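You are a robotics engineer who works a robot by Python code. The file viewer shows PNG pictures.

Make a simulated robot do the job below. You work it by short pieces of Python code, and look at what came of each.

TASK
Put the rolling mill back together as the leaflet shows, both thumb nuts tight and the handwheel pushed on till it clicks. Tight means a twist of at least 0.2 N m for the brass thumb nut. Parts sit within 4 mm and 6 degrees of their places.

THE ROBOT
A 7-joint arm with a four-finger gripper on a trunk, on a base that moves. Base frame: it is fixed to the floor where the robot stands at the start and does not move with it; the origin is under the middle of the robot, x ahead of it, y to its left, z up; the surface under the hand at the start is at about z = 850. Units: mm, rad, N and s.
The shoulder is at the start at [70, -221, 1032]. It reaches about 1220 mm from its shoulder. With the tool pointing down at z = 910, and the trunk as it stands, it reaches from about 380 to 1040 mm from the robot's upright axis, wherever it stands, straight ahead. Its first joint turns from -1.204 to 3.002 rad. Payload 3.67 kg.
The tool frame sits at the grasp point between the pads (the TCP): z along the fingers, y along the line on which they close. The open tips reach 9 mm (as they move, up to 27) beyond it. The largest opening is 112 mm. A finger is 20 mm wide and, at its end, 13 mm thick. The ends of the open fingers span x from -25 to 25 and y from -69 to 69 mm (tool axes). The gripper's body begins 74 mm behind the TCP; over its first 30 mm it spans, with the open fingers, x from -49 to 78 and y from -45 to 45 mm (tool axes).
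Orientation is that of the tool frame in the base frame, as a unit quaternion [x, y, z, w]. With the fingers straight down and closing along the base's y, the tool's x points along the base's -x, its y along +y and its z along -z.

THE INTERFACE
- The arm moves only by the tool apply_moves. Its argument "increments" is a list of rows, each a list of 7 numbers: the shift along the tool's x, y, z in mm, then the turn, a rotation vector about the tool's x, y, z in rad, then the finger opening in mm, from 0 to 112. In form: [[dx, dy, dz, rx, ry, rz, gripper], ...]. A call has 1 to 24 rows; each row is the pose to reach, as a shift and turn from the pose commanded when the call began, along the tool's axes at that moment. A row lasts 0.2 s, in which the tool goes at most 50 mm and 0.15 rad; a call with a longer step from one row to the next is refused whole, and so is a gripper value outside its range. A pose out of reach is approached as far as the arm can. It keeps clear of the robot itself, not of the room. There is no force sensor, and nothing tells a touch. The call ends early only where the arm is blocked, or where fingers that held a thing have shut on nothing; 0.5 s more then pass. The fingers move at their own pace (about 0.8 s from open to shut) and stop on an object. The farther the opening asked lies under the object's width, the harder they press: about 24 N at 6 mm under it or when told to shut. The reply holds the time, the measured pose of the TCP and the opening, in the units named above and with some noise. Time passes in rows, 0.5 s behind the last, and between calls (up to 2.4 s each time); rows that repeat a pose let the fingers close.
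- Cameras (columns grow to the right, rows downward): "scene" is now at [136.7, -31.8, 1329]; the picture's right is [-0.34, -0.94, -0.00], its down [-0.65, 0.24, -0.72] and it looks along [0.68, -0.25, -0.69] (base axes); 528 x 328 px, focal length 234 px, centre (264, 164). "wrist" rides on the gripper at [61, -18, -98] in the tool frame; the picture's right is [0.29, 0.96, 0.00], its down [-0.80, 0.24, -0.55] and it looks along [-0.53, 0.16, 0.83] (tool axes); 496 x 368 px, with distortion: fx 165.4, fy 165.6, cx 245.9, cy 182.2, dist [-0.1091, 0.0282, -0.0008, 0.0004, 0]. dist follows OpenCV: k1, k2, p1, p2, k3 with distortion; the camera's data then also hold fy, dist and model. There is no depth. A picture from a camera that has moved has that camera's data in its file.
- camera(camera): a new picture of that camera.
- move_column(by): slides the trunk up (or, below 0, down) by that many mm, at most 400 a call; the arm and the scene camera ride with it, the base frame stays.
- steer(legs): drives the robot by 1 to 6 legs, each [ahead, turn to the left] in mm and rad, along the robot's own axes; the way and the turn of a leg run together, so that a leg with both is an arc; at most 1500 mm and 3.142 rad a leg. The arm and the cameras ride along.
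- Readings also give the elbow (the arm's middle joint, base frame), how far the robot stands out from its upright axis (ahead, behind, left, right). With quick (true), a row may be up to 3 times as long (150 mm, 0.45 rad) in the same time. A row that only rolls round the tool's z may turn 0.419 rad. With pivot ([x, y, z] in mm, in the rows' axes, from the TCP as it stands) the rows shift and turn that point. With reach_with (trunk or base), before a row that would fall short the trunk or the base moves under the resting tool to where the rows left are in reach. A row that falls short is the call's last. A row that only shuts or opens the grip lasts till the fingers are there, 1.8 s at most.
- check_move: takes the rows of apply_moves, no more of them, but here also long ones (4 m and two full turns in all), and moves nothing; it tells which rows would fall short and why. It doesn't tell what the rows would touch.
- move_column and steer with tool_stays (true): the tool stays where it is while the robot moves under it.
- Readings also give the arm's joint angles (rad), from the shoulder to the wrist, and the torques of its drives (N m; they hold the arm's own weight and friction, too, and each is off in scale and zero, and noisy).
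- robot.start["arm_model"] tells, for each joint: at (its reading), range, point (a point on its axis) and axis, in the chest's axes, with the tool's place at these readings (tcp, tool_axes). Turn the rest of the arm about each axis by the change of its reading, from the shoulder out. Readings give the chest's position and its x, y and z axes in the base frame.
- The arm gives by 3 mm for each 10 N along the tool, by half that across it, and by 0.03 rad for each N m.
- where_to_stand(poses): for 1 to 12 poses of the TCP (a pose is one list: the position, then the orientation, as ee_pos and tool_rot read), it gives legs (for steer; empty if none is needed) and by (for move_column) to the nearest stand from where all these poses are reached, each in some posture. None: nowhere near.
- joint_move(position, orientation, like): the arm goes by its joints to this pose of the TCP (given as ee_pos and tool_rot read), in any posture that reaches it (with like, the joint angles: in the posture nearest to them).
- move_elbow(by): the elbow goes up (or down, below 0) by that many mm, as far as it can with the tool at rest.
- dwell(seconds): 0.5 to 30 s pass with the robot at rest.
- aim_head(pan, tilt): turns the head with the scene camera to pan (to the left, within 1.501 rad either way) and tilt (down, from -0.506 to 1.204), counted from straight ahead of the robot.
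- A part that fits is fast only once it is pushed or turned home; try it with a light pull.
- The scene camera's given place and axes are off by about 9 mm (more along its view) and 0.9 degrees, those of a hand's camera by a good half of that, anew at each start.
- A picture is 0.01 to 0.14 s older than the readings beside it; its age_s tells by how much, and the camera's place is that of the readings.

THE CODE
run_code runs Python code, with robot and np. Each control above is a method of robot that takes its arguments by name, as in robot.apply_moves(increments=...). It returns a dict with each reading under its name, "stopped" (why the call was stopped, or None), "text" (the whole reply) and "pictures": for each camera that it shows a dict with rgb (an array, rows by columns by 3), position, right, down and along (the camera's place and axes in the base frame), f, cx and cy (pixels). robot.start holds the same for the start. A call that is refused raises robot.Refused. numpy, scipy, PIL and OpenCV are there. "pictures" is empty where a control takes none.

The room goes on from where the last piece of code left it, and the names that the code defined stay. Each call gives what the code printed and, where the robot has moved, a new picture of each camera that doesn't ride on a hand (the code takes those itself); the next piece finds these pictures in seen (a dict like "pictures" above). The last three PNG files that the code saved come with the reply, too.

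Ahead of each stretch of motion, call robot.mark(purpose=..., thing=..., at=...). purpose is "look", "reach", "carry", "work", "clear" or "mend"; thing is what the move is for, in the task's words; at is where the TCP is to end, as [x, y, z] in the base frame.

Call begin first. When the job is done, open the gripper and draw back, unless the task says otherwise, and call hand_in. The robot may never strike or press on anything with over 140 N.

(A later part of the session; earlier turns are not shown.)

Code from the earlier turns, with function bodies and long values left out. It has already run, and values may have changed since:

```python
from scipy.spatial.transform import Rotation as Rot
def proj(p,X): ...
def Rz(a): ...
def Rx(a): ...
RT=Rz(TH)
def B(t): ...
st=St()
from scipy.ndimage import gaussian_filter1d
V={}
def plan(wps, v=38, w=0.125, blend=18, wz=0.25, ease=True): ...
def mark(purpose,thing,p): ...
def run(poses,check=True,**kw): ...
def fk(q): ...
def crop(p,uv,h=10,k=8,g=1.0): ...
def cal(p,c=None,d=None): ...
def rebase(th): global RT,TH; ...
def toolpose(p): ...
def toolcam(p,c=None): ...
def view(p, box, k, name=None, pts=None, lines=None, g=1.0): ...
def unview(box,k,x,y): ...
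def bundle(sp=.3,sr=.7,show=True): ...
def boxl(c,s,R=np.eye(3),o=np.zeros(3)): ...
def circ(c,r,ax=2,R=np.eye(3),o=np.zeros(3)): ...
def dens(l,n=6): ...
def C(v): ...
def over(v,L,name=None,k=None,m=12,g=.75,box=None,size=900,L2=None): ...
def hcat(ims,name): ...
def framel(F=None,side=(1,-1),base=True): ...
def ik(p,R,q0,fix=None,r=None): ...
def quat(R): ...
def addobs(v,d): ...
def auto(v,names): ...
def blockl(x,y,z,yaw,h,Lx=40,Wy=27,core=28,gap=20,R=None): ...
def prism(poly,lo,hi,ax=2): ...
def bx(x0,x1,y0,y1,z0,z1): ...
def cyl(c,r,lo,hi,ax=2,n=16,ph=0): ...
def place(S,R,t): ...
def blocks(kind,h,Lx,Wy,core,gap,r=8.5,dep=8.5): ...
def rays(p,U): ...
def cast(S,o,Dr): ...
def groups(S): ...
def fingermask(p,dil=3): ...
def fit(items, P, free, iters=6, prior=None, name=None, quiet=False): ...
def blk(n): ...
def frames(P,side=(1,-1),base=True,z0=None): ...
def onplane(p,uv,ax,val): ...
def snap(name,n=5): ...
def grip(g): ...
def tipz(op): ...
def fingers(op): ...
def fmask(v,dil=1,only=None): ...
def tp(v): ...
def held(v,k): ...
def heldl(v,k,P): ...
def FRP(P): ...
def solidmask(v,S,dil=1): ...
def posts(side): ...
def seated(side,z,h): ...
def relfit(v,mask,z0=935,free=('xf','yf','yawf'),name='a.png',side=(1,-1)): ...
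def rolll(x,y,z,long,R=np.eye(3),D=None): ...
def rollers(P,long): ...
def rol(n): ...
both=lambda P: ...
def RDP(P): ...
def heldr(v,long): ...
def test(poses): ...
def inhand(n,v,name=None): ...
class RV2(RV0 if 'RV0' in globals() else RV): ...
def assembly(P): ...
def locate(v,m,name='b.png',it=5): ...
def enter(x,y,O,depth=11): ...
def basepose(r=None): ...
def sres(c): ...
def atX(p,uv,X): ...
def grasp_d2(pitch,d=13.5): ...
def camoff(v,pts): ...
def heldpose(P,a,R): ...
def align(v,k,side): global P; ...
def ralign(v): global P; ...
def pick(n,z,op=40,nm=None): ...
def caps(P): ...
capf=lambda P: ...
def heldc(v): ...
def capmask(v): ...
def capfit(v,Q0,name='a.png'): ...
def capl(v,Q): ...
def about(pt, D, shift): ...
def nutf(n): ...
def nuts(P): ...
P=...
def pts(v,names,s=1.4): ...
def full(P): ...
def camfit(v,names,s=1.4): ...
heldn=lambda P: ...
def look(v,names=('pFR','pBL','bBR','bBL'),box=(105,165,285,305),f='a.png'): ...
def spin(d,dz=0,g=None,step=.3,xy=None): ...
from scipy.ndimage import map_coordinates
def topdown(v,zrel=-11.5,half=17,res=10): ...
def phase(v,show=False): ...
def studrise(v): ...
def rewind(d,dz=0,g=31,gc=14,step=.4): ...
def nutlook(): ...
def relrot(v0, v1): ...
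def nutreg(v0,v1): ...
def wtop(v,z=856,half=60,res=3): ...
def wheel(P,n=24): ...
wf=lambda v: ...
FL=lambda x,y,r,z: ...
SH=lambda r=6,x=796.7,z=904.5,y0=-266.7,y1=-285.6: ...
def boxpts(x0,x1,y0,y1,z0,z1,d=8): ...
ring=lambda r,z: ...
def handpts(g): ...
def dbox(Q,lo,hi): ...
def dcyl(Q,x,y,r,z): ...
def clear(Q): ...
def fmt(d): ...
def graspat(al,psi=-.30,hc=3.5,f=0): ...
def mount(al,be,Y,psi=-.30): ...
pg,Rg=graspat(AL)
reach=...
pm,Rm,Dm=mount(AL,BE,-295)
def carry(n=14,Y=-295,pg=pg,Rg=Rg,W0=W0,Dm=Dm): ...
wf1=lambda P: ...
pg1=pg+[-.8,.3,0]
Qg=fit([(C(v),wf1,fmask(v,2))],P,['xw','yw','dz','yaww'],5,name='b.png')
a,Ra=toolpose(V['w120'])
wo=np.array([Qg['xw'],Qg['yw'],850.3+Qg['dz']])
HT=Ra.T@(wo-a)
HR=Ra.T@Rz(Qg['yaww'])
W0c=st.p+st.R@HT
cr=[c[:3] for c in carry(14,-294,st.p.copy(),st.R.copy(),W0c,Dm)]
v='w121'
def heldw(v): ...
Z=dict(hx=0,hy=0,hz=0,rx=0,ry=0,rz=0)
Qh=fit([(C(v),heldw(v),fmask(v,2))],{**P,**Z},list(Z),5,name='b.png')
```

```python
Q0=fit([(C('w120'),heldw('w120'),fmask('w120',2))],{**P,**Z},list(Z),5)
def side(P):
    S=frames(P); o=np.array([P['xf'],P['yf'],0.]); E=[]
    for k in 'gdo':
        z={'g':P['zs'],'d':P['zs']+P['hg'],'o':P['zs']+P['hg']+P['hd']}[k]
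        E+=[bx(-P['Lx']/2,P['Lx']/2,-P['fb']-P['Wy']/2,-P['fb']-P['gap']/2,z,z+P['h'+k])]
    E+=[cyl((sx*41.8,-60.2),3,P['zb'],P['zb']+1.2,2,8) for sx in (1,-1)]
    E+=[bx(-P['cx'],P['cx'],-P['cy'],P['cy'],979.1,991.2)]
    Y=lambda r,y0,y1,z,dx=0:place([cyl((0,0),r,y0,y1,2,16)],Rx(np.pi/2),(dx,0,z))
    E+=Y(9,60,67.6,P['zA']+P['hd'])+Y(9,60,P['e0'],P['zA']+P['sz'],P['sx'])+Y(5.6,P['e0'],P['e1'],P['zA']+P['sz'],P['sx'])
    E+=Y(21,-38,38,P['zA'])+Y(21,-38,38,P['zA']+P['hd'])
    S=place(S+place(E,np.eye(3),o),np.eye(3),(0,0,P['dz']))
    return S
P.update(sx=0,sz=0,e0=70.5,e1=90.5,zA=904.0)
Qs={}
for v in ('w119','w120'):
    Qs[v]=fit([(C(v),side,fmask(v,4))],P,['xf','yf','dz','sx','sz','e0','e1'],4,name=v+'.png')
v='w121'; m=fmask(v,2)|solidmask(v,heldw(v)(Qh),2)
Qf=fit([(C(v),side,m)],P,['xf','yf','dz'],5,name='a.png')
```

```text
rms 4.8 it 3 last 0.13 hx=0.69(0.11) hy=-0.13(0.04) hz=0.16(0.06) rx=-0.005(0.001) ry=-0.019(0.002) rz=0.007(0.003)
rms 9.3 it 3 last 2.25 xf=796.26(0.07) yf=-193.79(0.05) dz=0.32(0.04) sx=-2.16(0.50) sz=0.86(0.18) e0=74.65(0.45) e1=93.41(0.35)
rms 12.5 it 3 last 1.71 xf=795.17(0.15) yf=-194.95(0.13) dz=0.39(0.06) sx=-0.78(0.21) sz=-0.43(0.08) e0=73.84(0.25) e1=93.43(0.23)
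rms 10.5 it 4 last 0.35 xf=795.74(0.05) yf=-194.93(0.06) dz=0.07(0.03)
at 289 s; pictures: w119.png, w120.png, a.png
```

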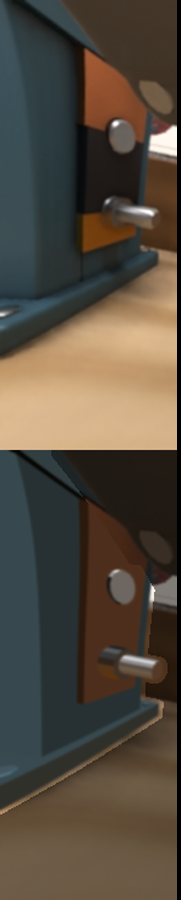

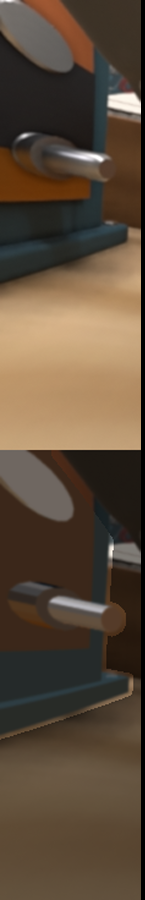

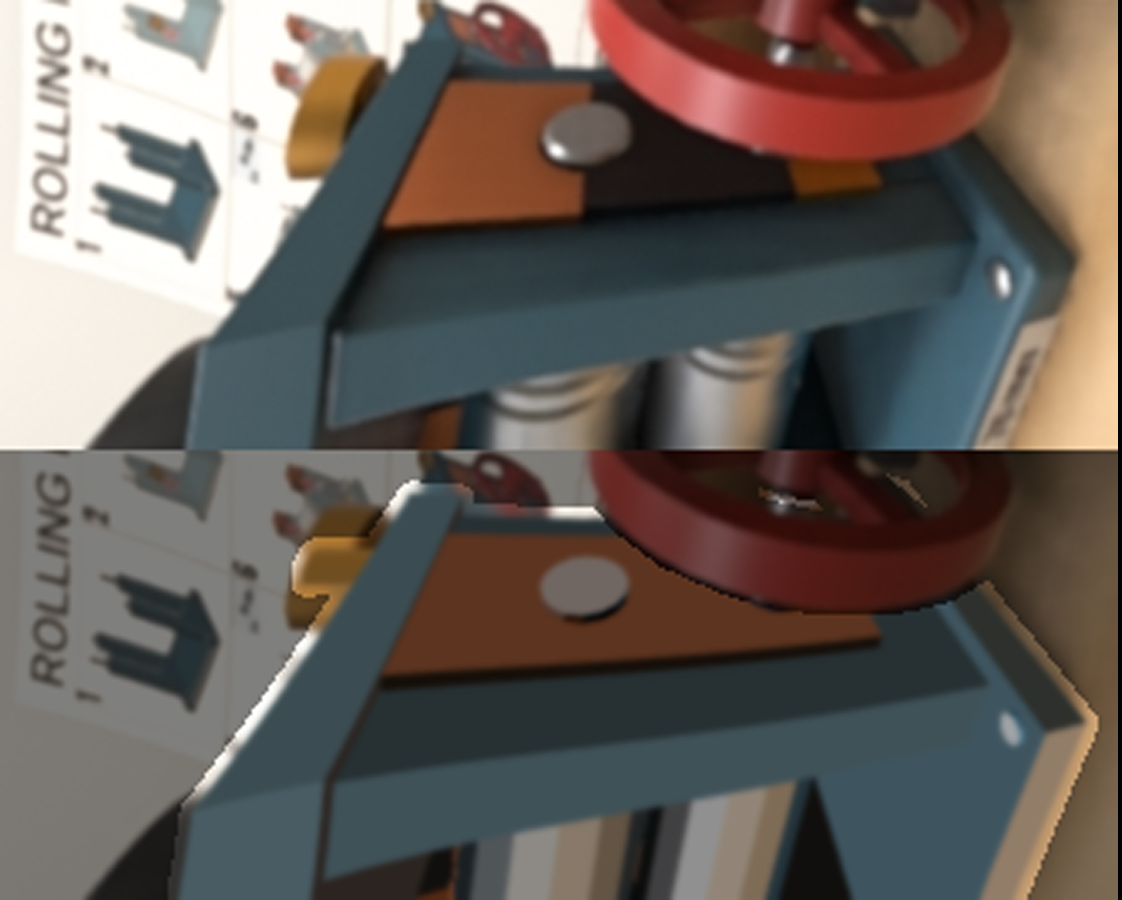

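```python
vs=['w119','w120']
Pw={**P,'xww119':818.4,'yww119':-381.06,'dzw119':1.25,'xww120':817.7,'yww120':-382.43,'dzw120':.27}
wf=lambda v:(lambda P:place(wheel(P,32),Rz(P['yaww']),(P['xw'+v],P['yw'+v],P['zt']+P['dz'+v])))
Qw=fit([(C(v),wf(v),fmask(v,2)) for v in vs],Pw,['wh','wH','wi','wt','ws','w1','w0']+[k+v for v in vs for k in ('xw','yw','dz')],4)
for k in ['wh','wH','wi','wt','ws','w1','w0']: P[k]=Qw[k]
a,Ra=toolpose(V['w120']); HT=Ra.T@(np.array([Qw['xww120'],Qw['yww120'],850.3+Qw['dzw120']])-a); print(HT)
def heldw(v):
    a,R=toolpose(V[v]); R0_=R@HR; o=a+R@HT
    return lambda P:place(wheel(P,32),Rot.from_rotvec([P['rx'],P['ry'],P['rz']]).as_matrix()@R0_,o+[P['hx'],P['hy'],P['hz']])
Q0=fit([(C('w120'),heldw('w120'),fmask('w120',2))],{**P,**Z},list(Z),5)
def side(P):
    S=frames(P); o=np.array([P['xf'],P['yf'],0.]); E=[]
    for i,k in enumerate('gdo'):
        z={'g':P['zs'],'d':P['zs']+P['hg'],'o':P['zs']+P['hg']+P['hd']}[k]
        E+=[bx(-P['Lx']/2+.07*(i-1),P['Lx']/2,-P['fb']-P['Wy']/2+.07*(i-1),-P['fb']-P['gap']/2,z,z+P['h'+k])]
    E+=[cyl((sx*41.8,-60.2),3,P['zb'],P['zb']+1.2,2,8) for sx in (1,-1)]
    E+=[bx(-P['cx']+P['cdx'],P['cx']+P['cdx'],-P['cy']+P['cdy'],P['cy'],979.1,991.2),cyl((24.1,-52.9),13,996,1006.3,2,12)]
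    Y=lambda r,y0,y1,z,dx=0:place([cyl((0,0),r,y0,y1,2,16)],Rx(np.pi/2),(dx,0,z))
    E+=Y(9,60,P['e2'],P['zA']+P['hd'])+Y(9,60,P['e0'],P['zA']+P['sz'],P['sx'])+Y(5.6,P['e0'],P['e1'],P['zA']+P['sz'],P['sx'])
    E+=Y(21,-38,38,P['zA'])+Y(21,-38,38,P['zA']+P['hd'])
    return place(S+place(E,np.eye(3),o),np.eye(3),(0,0,P['dz']))
P.update(cdx=0,cdy=0,e2=67.6,e0=71.5,e1=91)
Qs=fit([(C('w119'),side,fmask('w119',4))],P,['xf','yf','dz','sz','e0','e1','e2'],5)
v='w121'
Qh=fit([(C(v),heldw(v),fmask(v,2))],{**P,**Z},list(Z),6,name='b.png')
m=fmask(v,2)|solidmask(v,heldw(v)(Qh),2)
Qf=fit([(C(v),side,m)],P,['xf','yf','dz','cdx','cdy','e2'],5,name='a.png')
def wstate(v,Qh,Qf):
    a,R=toolpose(V[v]); o=a+R@HT+[Qh['hx'],Qh['hy'],Qh['hz']]; Rw=Rot.from_rotvec([Qh['rx'],Qh['ry'],Qh['rz']]).as_matrix()@R@HR
    d=o-np.array([Qf['xf'],Qf['yf'],904+Qf['dz']]); print('wheel face rel. to frame axis',d.round(2),'axis',Rw[:,2].round(3)); return o,Rw,d
o,Rw,d=wstate(v,Qh,Qf)
```

```text
rms 4.6 it 3 last 0.56 wh=13.08(0.09) wH=27.45(0.10) wi=38.21(0.07) wt=9.84(0.07) ws=7.87(0.17) w1=6.75(0.08) w0=1.72(0.12) xww119=818.73(0.12) yww119=-381.13(0.04) dzw119=0.98(0.11) xww120=818.00(0.09) yww120=-382.51(0.04) dzw120=0.08(0.08)
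[27.91  0.01 28.88]
rms 4.6 it 2 last 0.05 hx=0.49(0.10) hy=-0.06(0.04) hz=0.11(0.05) rx=-0.004(0.001) ry=-0.014(0.002) rz=0.005(0.003)
rms 6.0 it 4 last 1.46 xf=796.06(0.05) yf=-193.70(0.04) dz=0.61(0.02) sz=-0.12(0.09) e0=73.74(0.13) e1=92.19(0.12) e2=68.10(0.08)
rms 6.7 it 5 last 0.20 hx=-0.46(0.11) hy=0.51(0.09) hz=0.16(0.04) rx=0.010(0.002) ry=-0.026(0.002) rz=0.025(0.002)
rms 6.9 it 4 last 0.56 xf=795.74(0.04) yf=-194.73(0.05) dz=-0.07(0.03) cdx=0.28(0.10) cdy=-0.57(0.08) e2=68.76(0.11)
wheel face rel. to frame axis [  2.1  -97.57   0.05] axis [ 0.02 -1.   -0.01]
at 289 s; pictures: b.png, a.png
```

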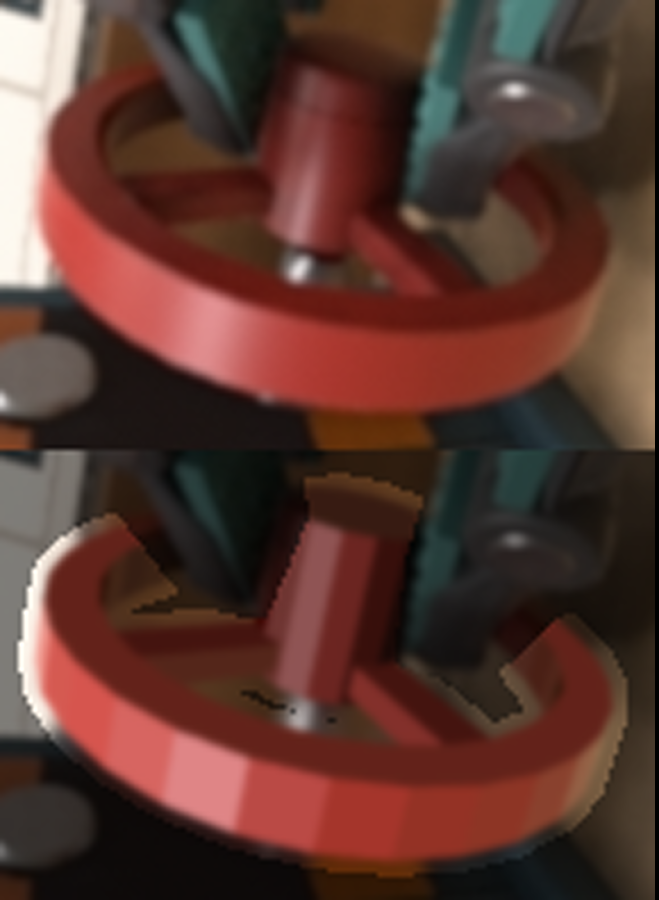

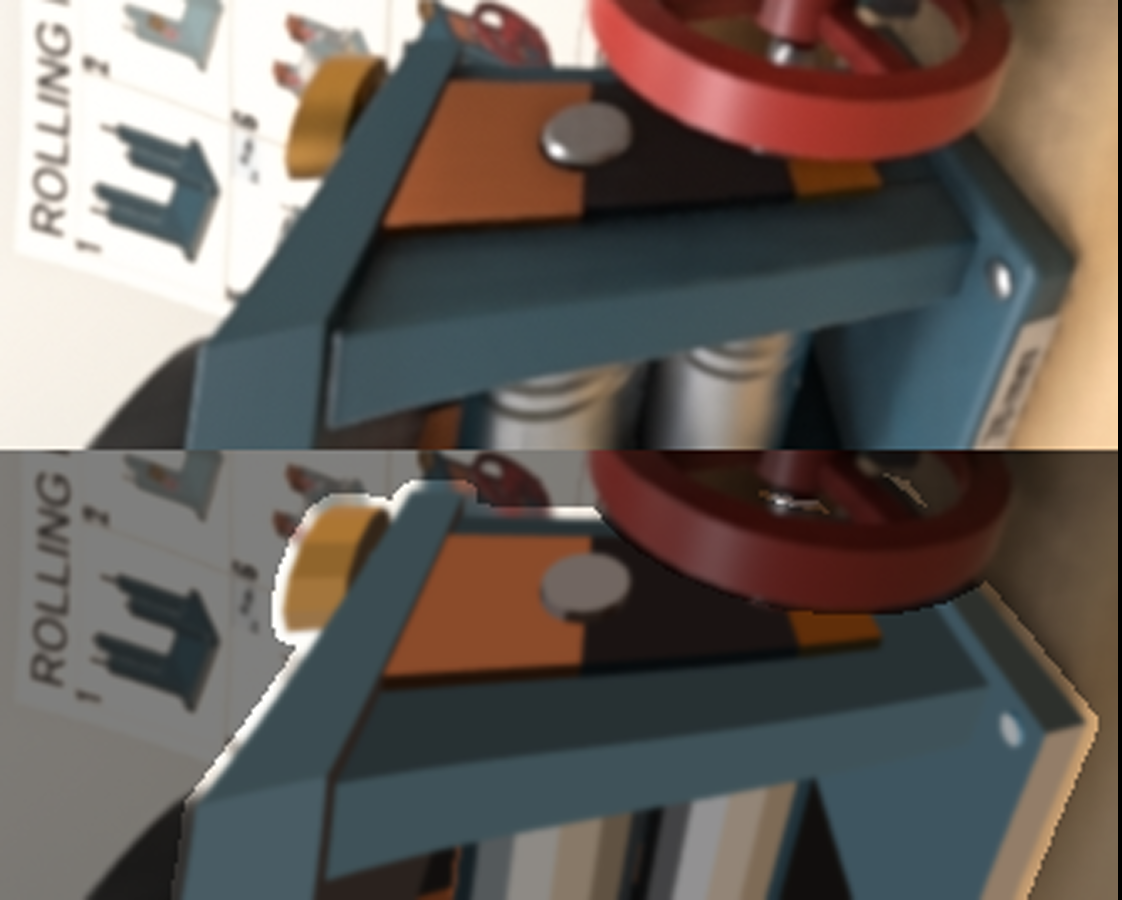

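```python
P.update(cdx=.28,cdy=-.57,e2=68.4,e0=73.3,e1=92)
def force(r,r0):
    # outside force on the tool from the change of the drive torques (table frame)
    p,R,pts_,axs=fk(r['joint angles']); Cc=RT.T@np.array(r['chest axes']).T
    J=np.array([np.cross(a,(p+R@HT-c)/1000) for a,c in zip(axs,pts_)]); dt=np.array(r['joint torques'])-np.array(r0['joint torques']); w=1/np.array([1,1,1,.7,.3,.3,.12])
    return (Cc@np.linalg.lstsq(J*w[:,None],dt*w,rcond=None)[0]).round(1)
rfree=st.last
Dc=Rot.from_rotvec([-.012,0,-.024]).as_matrix(); oc=st.p+st.R@HT
Rw_=Dc@st.R; pw=oc+Dc@(st.p-oc)+[-1.7,0,0.1]
mark('work','handwheel',pw+[0,24,0])
r=run([(pw+[0,y,0],Rw_,0) for y in (1.5,4.5,8,11.5,15)]); print('push',force(r,rfree))
def wlook(v,f='a.png',free=list(Z)):
    global Qh,Qf
    snap(v)
    Qh=fit([(C(v),heldw(v),fmask(v,2))],{**P,**{k:Qh[k] for k in Z}},free,5)
    m=fmask(v,2)|solidmask(v,heldw(v)(Qh),2)
    Qf=fit([(C(v),side,m)],P,['xf','yf','dz'],4); wstate(v,Qh,Qf); view(V[v],(70,170,340,368),5,f,g=.8)
wlook('w122')
```

```text
t 290.3 cmd [ 792.52 -318.85  905.73] err [-0.96  2.03  1.07] rot mrad [ 0.  1. -3.] open 25.3 stopped None
   q [1.834, 1.147, 0.949, 1.766, -0.094, -0.188, 0.443] tau [42.28, -7.39, 22.74, -1.99, 0.31, -0.12, -0.29] chest z 1134.2
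push [ 0.9 -0.6  4. ]
w122 tool [ 793.6  -316.45  905.73] minus cmd [ 1.08  2.4  -0.01] rot mrad [-2.7 -1.1 -1.1] fk-cam [-0.68 -0.01 -1.29]
rms 5.9 it 2 last 0.12 hx=-0.55(0.10) hy=0.43(0.08) hz=0.07(0.04) rx=0.010(0.001) ry=-0.028(0.002) rz=0.024(0.002)
rms 8.6 it 3 last 0.36 xf=796.11(0.04) yf=-193.83(0.04) dz=0.23(0.02)
wheel face rel. to frame axis [ -0.28 -82.15  -0.12] axis [-0.   -1.    0.01]
at 290 s; pictures: scene, a.png
```

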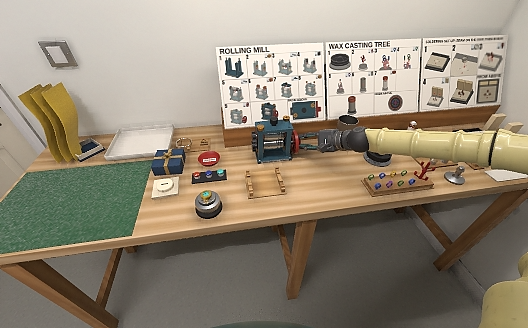

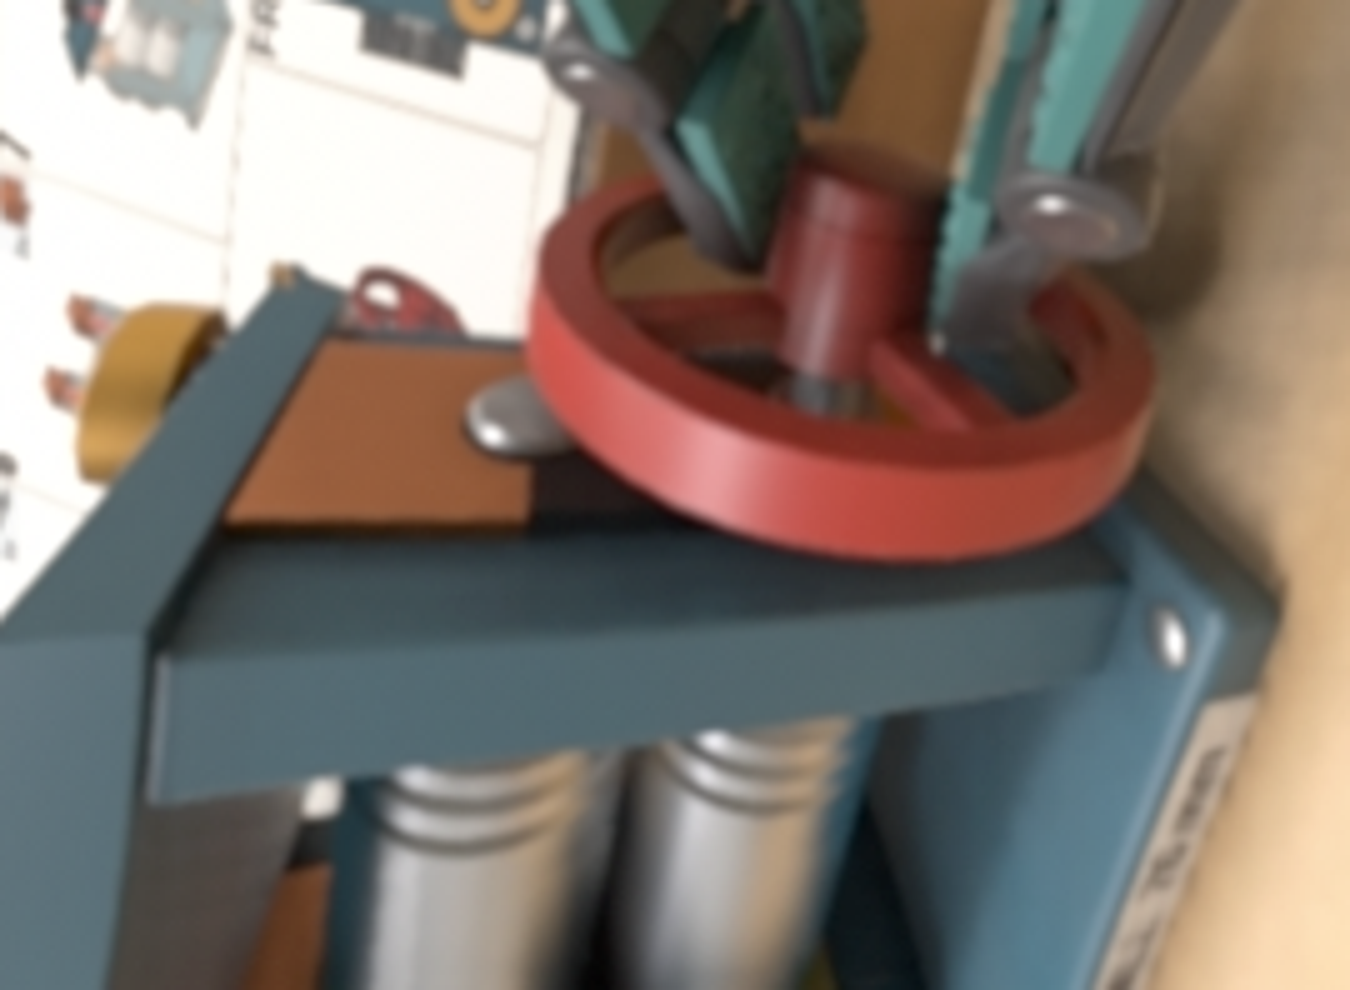

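```python
rfree=st.last; lat=np.array([.848,0,-.53])
def wp(y): return pw+[0,y,0]+lat*.3*max(0,y-23.5)
r=run([(wp(y),Rw_,0) for y in (18.5,22,25,28,30)]); print('push',force(r,rfree))
wlook('w123')
```

```text
t 291.5 cmd [ 794.17 -303.85  904.7 ] err [-2.04 -1.69 -0.4 ] rot mrad [ 1. -0.  2.] open 25.3 stopped None
   q [1.822, 1.134, 0.962, 1.772, -0.087, -0.175, 0.438] tau [41.7, -13.5, 22.92, -0.01, 0.73, -0.58, -0.31] chest z 1134.3
push [ 4.8  8.  -2.5]
w123 tool [ 794.42 -305.41  904.47] minus cmd [ 0.24 -1.56 -0.23] rot mrad [ 1.3 -1.6  2. ] fk-cam [-1.03  1.08  0.12]
rms 5.7 it 4 last 0.12 hx=-0.85(0.10) hy=0.05(0.07) hz=0.21(0.04) rx=0.016(0.001) ry=-0.034(0.002) rz=0.038(0.002)
rms 9.7 it 3 last 0.21 xf=796.89(0.05) yf=-193.81(0.04) dz=-0.03(0.02)
wheel face rel. to frame axis [ -0.66 -71.5   -0.81] axis [ 0.01 -1.   -0.  ]
at 292 s; pictures: scene, a.png
```

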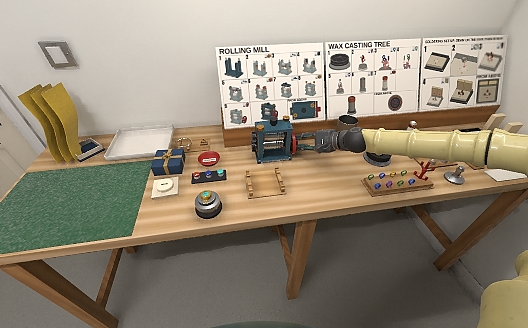

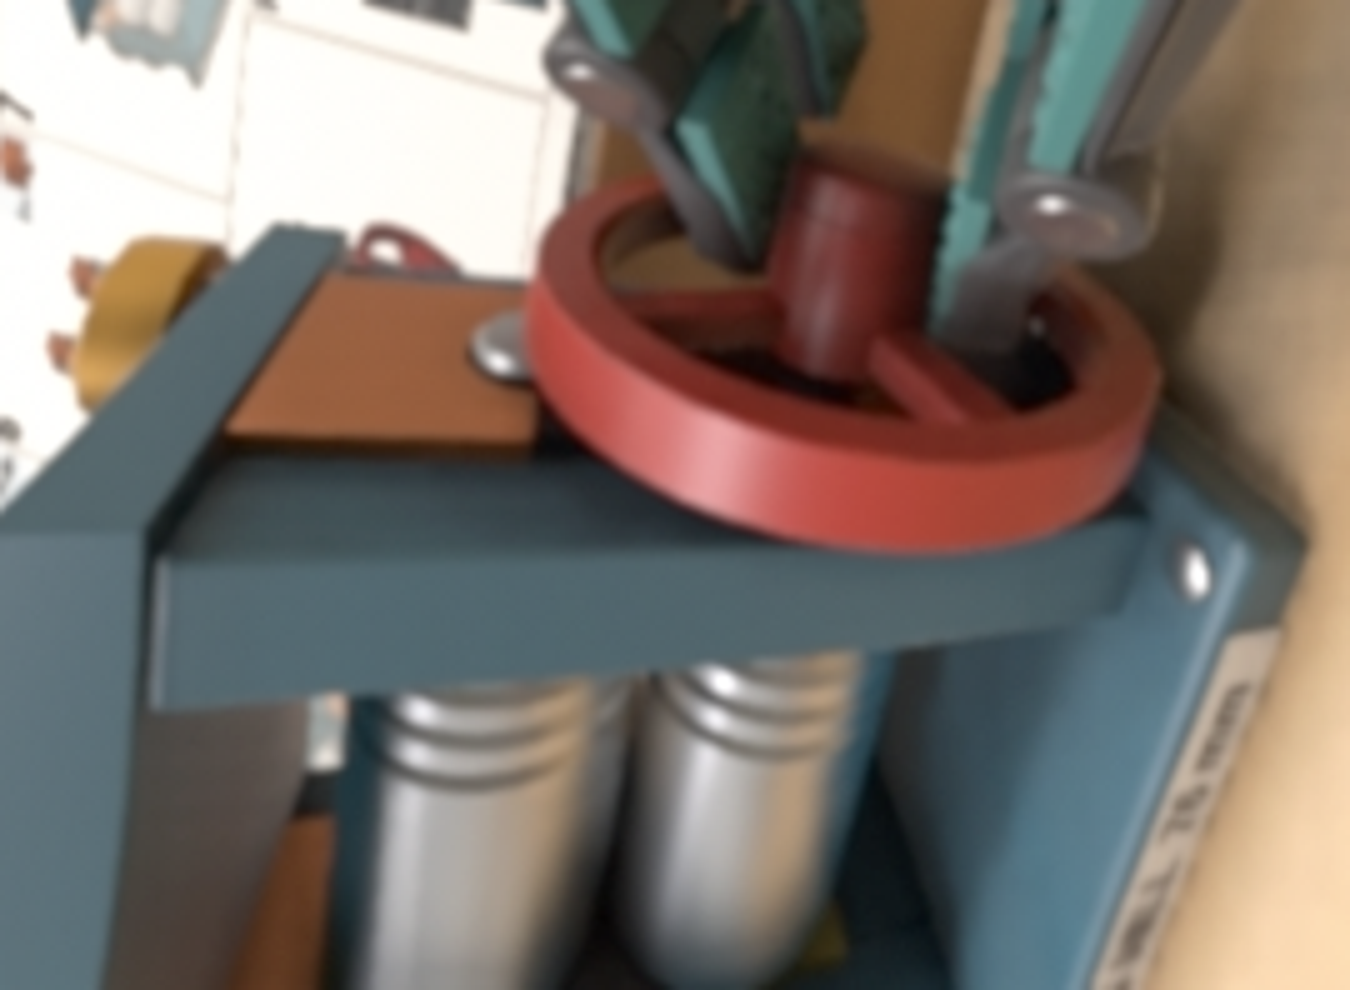

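```python
p30=wp(30)
r=run([(p30+[0,y,0]+lat*.2*y,Rw_,0) for y in (3,6)]); print('push',force(r,rfree))
wlook('w124')
```

```text
t 292.1 cmd [ 795.19 -297.85  904.06] err [-3.23 -7.22  0.24] rot mrad [-1. -2. -2.] open 25.3 stopped None
   q [1.827, 1.133, 0.958, 1.777, -0.087, -0.164, 0.44] tau [40.81, -18.09, 23.24, 3.73, 0.45, -1.86, -0.08] chest z 1134.6
push [ 4.2 14.6 -3.3]
w124 tool [ 793.89 -304.8   905.28] minus cmd [-1.3  -6.95  1.22] rot mrad [-0.4 -2.1 -2.4] fk-cam [-0.51  0.57  0.54]
rms 5.6 it 3 last 0.09 hx=-1.10(0.10) hy=0.04(0.07) hz=0.28(0.04) rx=0.021(0.001) ry=-0.034(0.002) rz=0.047(0.002)
rms 10.0 it 3 last 0.32 xf=796.35(0.04) yf=-194.01(0.04) dz=0.42(0.02)
wheel face rel. to frame axis [ -0.73 -70.71  -0.45] axis [ 0.02 -1.   -0.01]
at 292 s; pictures: scene, a.png
```

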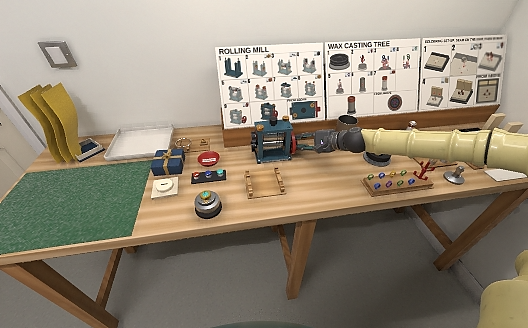

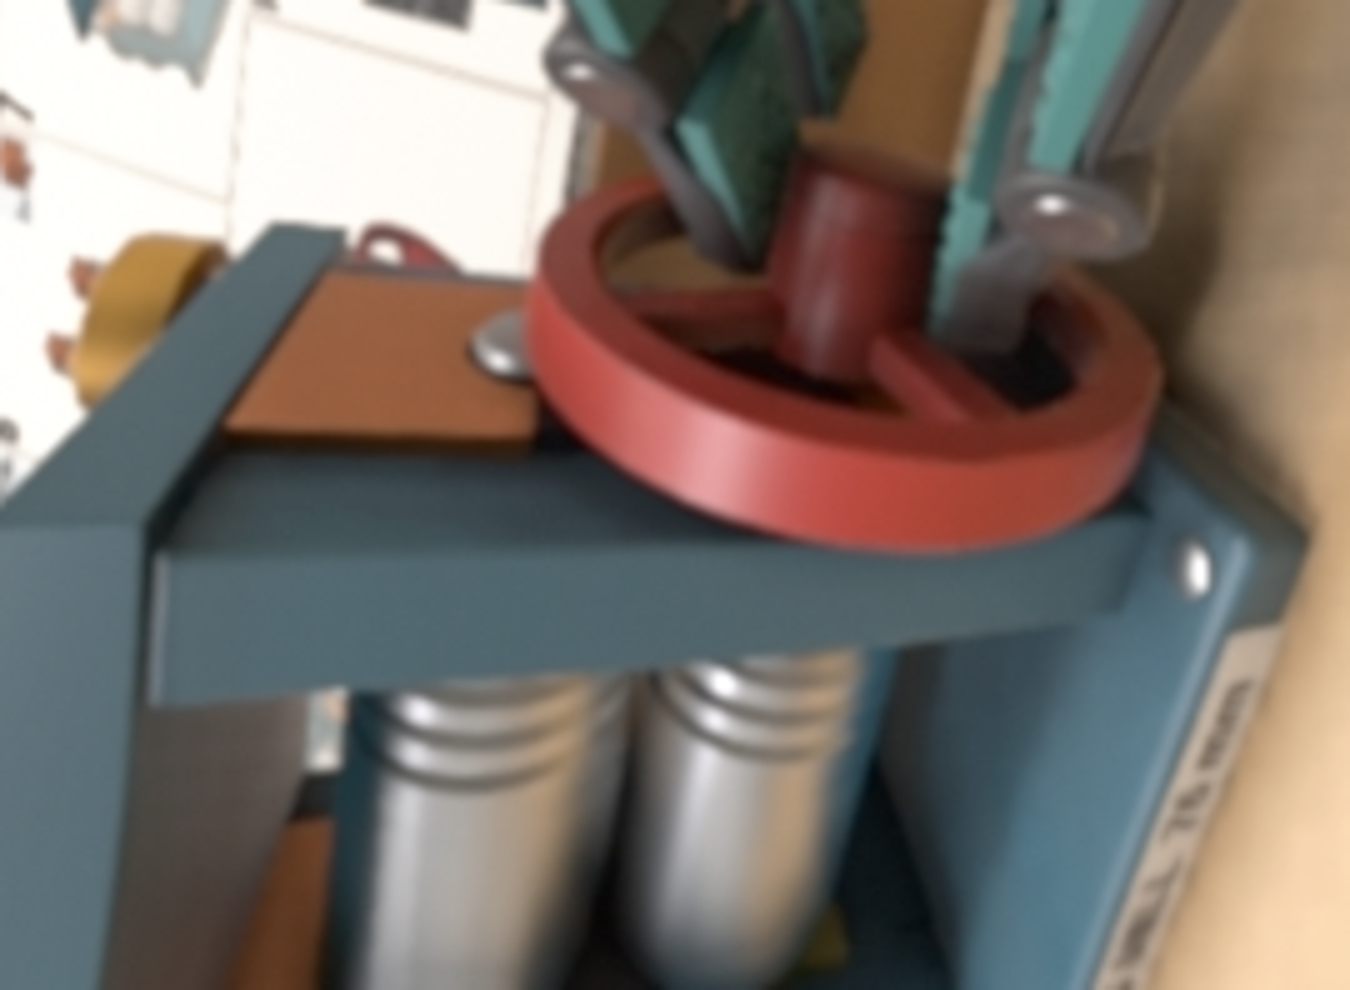

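```python
r=run([(pw+[0,29,0]+lat*1.0,Rw_,0),(pw+[0,24,0],Rw_,0),(pw+[0,21,0]-lat*.5,Rw_,0)]); print('push',force(r,rfree))
wlook('w125')
```

```text
t 293.1 cmd [ 792.1  -312.85  906.  ] err [ 1.36  3.96 -0.1 ] rot mrad [ 2. -1. -1.] open 25.3 stopped None
   q [1.827, 1.143, 0.956, 1.773, -0.086, -0.178, 0.436] tau [43.07, -3.32, 22.03, -4.36, 0.14, -0.12, -0.23] chest z 1134.5
push [-3.7 -6.2  2. ]
w125 tool [ 793.44 -310.83  904.64] minus cmd [ 1.34  2.02 -1.36] rot mrad [ 1.4 -1.4 -1.4] fk-cam [-1.75  1.61 -0.49]
rms 5.7 it 4 last 0.11 hx=-0.66(0.10) hy=0.38(0.07) hz=0.09(0.04) rx=0.025(0.001) ry=-0.035(0.002) rz=0.042(0.002)
rms 9.4 it 3 last 0.11 xf=796.57(0.04) yf=-195.00(0.04) dz=0.11(0.02)
wheel face rel. to frame axis [ -1.   -75.41  -0.9 ] axis [ 0.01 -1.   -0.01]
at 293 s; pictures: scene, a.png
```

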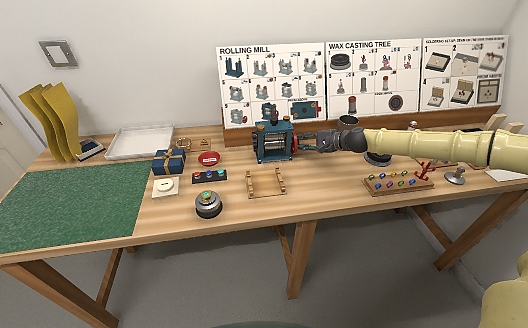

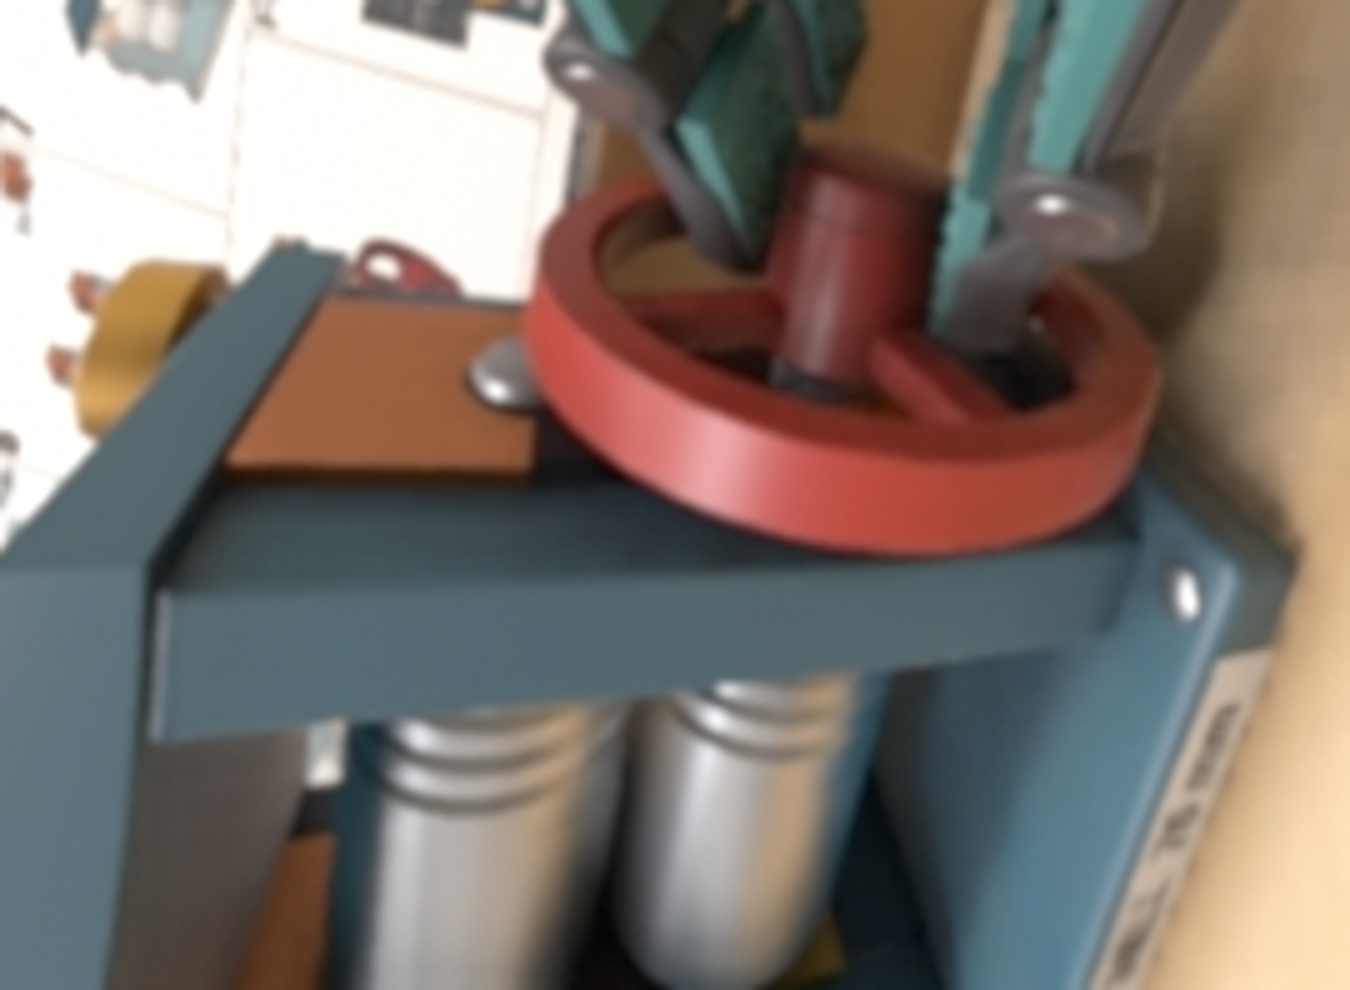

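```python
FQ={}
def frq(v):
    if v not in FQ:
        m=fmask(v,2)|solidmask(v,heldw(v)(Qh),3)
        FQ[v]=fit([(C(v),side,m)],P,['xf','yf','dz'],4,quiet=True)
    return FQ[v]
def grooves(v,z):
    Q=frq(v); c=C(v); ys=np.arange(-36,-10,.05); prof=0
    for th in np.radians(np.arange(10,60,3) if z<920 else np.arange(-25,30,3)):
        X=np.c_[np.full(len(ys),Q['xf']-21*np.cos(th)),Q['yf']+ys,np.full(len(ys),z+Q['dz']+21*np.sin(th))]; U=proj(c,B(X))
        prof=prof+np.log(5+map_coordinates(V[v]['rgb'].astype(float).mean(2),[U[:,1],U[:,0]],order=3))
    d=gaussian_filter1d(prof,10,order=2); from scipy.signal import find_peaks
    i,_=find_peaks(d,height=d.max()*.25); return ys[i].round(2)
for v in ('w121','w122','w123','w124','w125'): print(v,'lower',grooves(v,904),'upper',grooves(v,947.3))
```

```text
w121 lower [-21.55 -14.75] upper [-23.05 -16.45]
w122 lower [-26.9  -20.5  -13.55] upper [-28.9  -22.65 -15.65]
w123 lower [-27.25 -20.55 -13.65] upper [-29.   -22.6  -15.65]
w124 lower [-26.55 -19.6  -12.75] upper [-28.4 -22.  -15. ]
w125 lower [-24.3  -17.45] upper [-28.8 -22.4 -15.4]
at 293 s; pictures: none, as the robot has not moved
```

```python
r=run([(pw+[0,19,0]-lat*.7,Rw_,0),(pw+[0,17.5,0]-lat*.9,Rw_,0)]); print('push',force(r,rfree))
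wlook('w126'); v='w126'; print('lower',grooves(v,904),'upper',grooves(v,947.3))
```

```text
t 293.8 cmd [ 791.76 -316.35  906.21] err [ 0.44  0.4  -0.01] rot mrad [ 1. -0. -5.] open 25.3 stopped None
   q [1.833, 1.147, 0.951, 1.77, -0.087, -0.185, 0.438] tau [41.91, -6.88, 20.91, -1.59, 0.24, -0.57, -0.33] chest z 1134.6
push [-2.6 -1.  -0.5]
w126 tool [ 792.02 -316.02  906.6 ] minus cmd [0.26 0.33 0.39] rot mrad [-1.8  1.2 -4.1] fk-cam [-1.07  0.74 -1.17]
rms 6.0 it 2 last 0.06 hx=-0.63(0.11) hy=0.52(0.08) hz=0.17(0.04) rx=0.029(0.001) ry=-0.037(0.002) rz=0.042(0.002)
rms 9.5 it 3 last 1.15 xf=795.26(0.05) yf=-194.56(0.05) dz=0.82(0.02)
wheel face rel. to frame axis [ -0.97 -80.91   0.29] axis [ 0.01 -1.   -0.01]
lower [-23.2 -16.3] upper [-28.15 -21.75 -14.85]
at 294 s; pictures: scene, a.png
```

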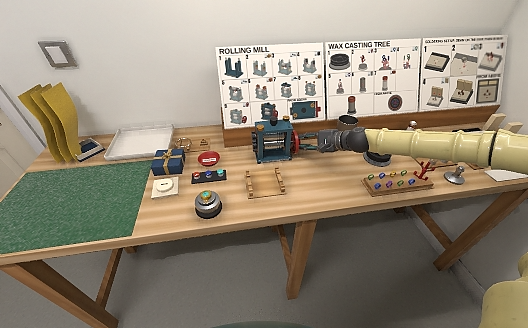

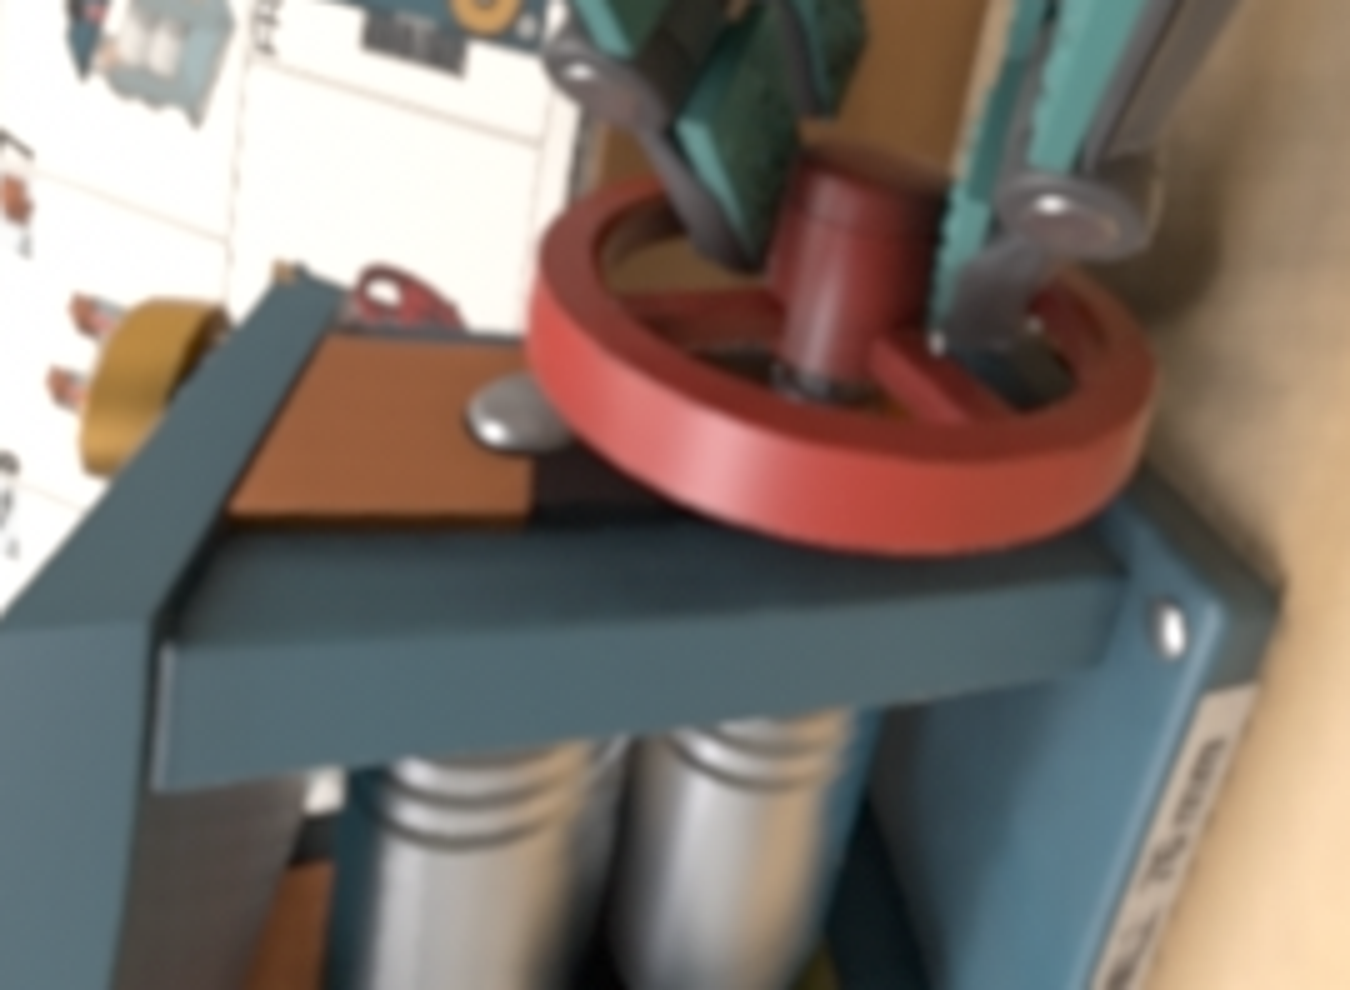

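```python
pw2=pw+[.3,0,0]
mark('mend','handwheel',pw2+[0,4,0])
r=run([(pw2+[0,y,0],Rw_,0) for y in (13,7.5,4)]); print('push',force(r,rfree)); rout=r
wlook('w127')
```

```text
t 294.8 cmd [ 792.82 -329.85  905.73] err [-1.41 -0.01  2.87] rot mrad [ 1. -2. -2.] open 25.3 stopped None
   q [1.838, 1.162, 0.949, 1.756, -0.089, -0.211, 0.433] tau [38.26, -8.84, 19.51, -0.23, 0.26, -0.31, -0.14] chest z 1134.6
push [ 0.6  2.7 -4.9]
w127 tool [ 793.72 -328.31  907.99] minus cmd [0.9  1.53 2.26] rot mrad [ 3.2 -1.5 -4.2] fk-cam [-1.88 -1.51 -0.05]
rms 6.8 it 2 last 0.04 hx=-0.35(0.11) hy=0.60(0.08) hz=0.14(0.04) rx=0.030(0.002) ry=-0.037(0.002) rz=0.039(0.002)
rms 7.4 it 3 last 0.21 xf=796.42(0.04) yf=-193.79(0.04) dz=0.17(0.02)
wheel face rel. to frame axis [ -0.14 -93.89   2.52] axis [ 0.01 -1.   -0.02]
at 295 s; pictures: scene, a.png
```

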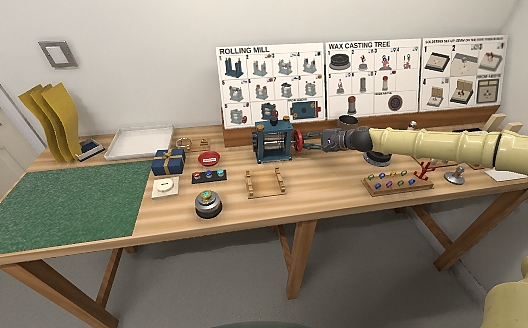

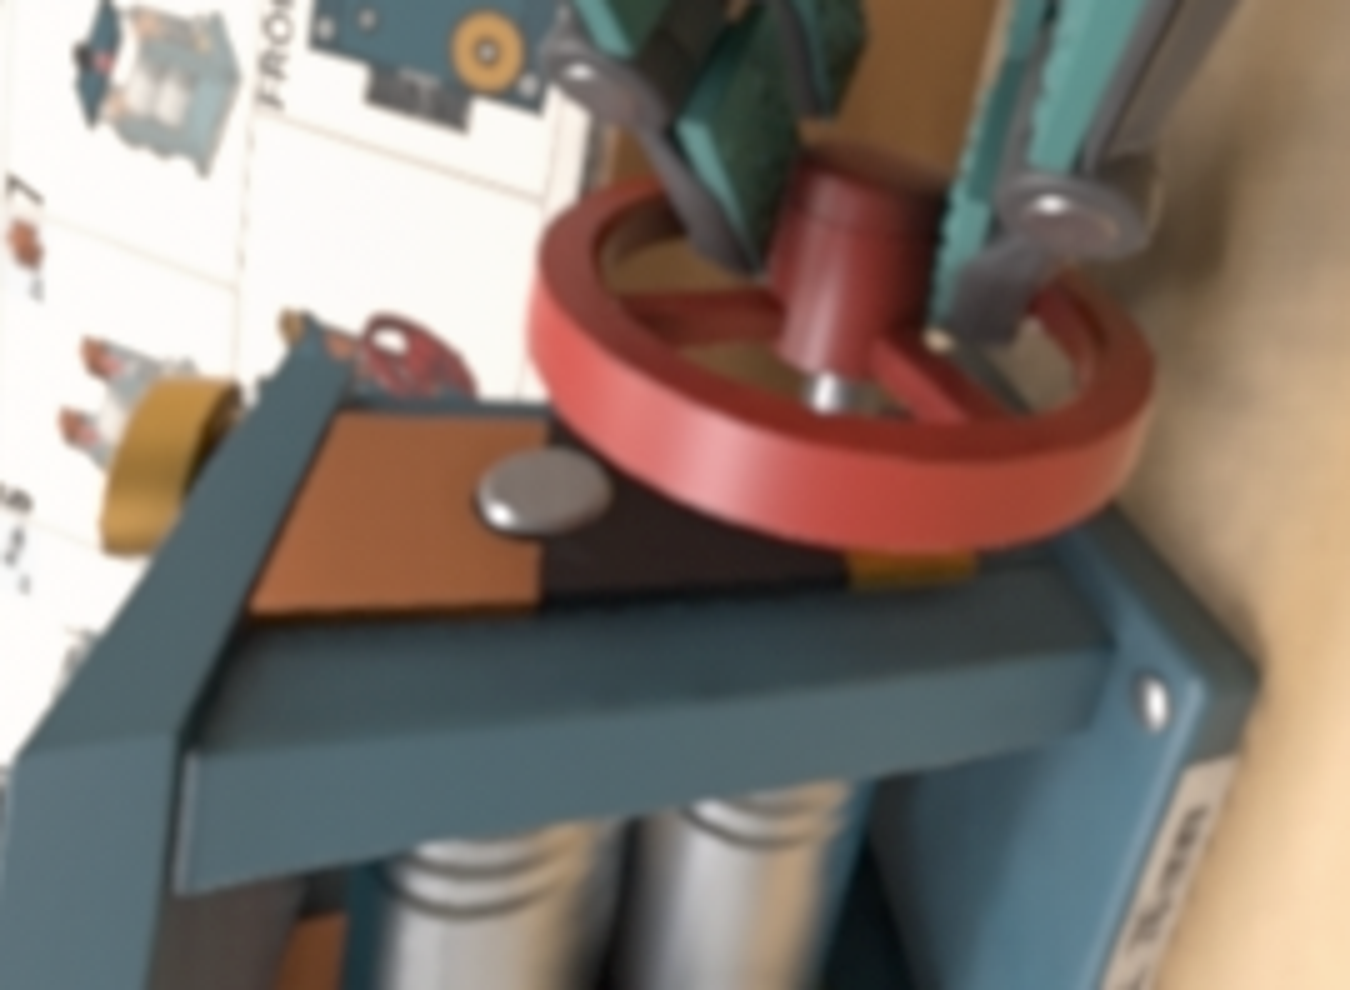

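```python
Dc=Rot.from_rotvec([-.012,0,-.008]).as_matrix(); oc=pw2+Rw_@HT; Rw2=Dc@Rw_; pw3=oc+Dc@(pw2-oc)
mark('work','handwheel',pw3+[0,26.5,0])
r=run([(pw3+[0,y,z],Rw2,0) for y,z in ((4.5,-1.6),(7,-1.3),(11,-.8),(15,-.5),(19,-.5),(22,-.5))]); print('push',force(r,rfree))
wlook('w128'); v='w128'; print('lower',grooves(v,904),'upper',grooves(v,947.3))
```

```text
t 296.3 cmd [ 792.5  -311.8   905.71] err [-0.33  0.31  1.09] rot mrad [ 1.  2. -3.] open 25.3 stopped None
   q [1.861, 1.136, 0.92, 1.78, -0.091, -0.161, 0.45] tau [42.51, -10.44, 22.29, -0.7, 0.43, -0.71, -0.24] chest z 1134.5
push [ 1.   3.8 -0.7]
w128 tool [ 793.6  -311.87  906.52] minus cmd [ 1.1  -0.07  0.81] rot mrad [-0.4  0.1 -5.3] fk-cam [-1.83  0.51  0.15]
rms 5.6 it 2 last 0.04 hx=-0.56(0.11) hy=0.45(0.08) hz=0.07(0.04) rx=0.028(0.001) ry=-0.035(0.002) rz=0.040(0.002)
rms 8.7 it 3 last 0.12 xf=796.47(0.04) yf=-194.65(0.04) dz=0.28(0.02)
wheel face rel. to frame axis [ -0.16 -76.79   0.24] axis [ 0. -1. -0.]
lower [-23.45 -16.65] upper [-28.75 -22.5  -15.5 ]
at 296 s; pictures: scene, a.png
```

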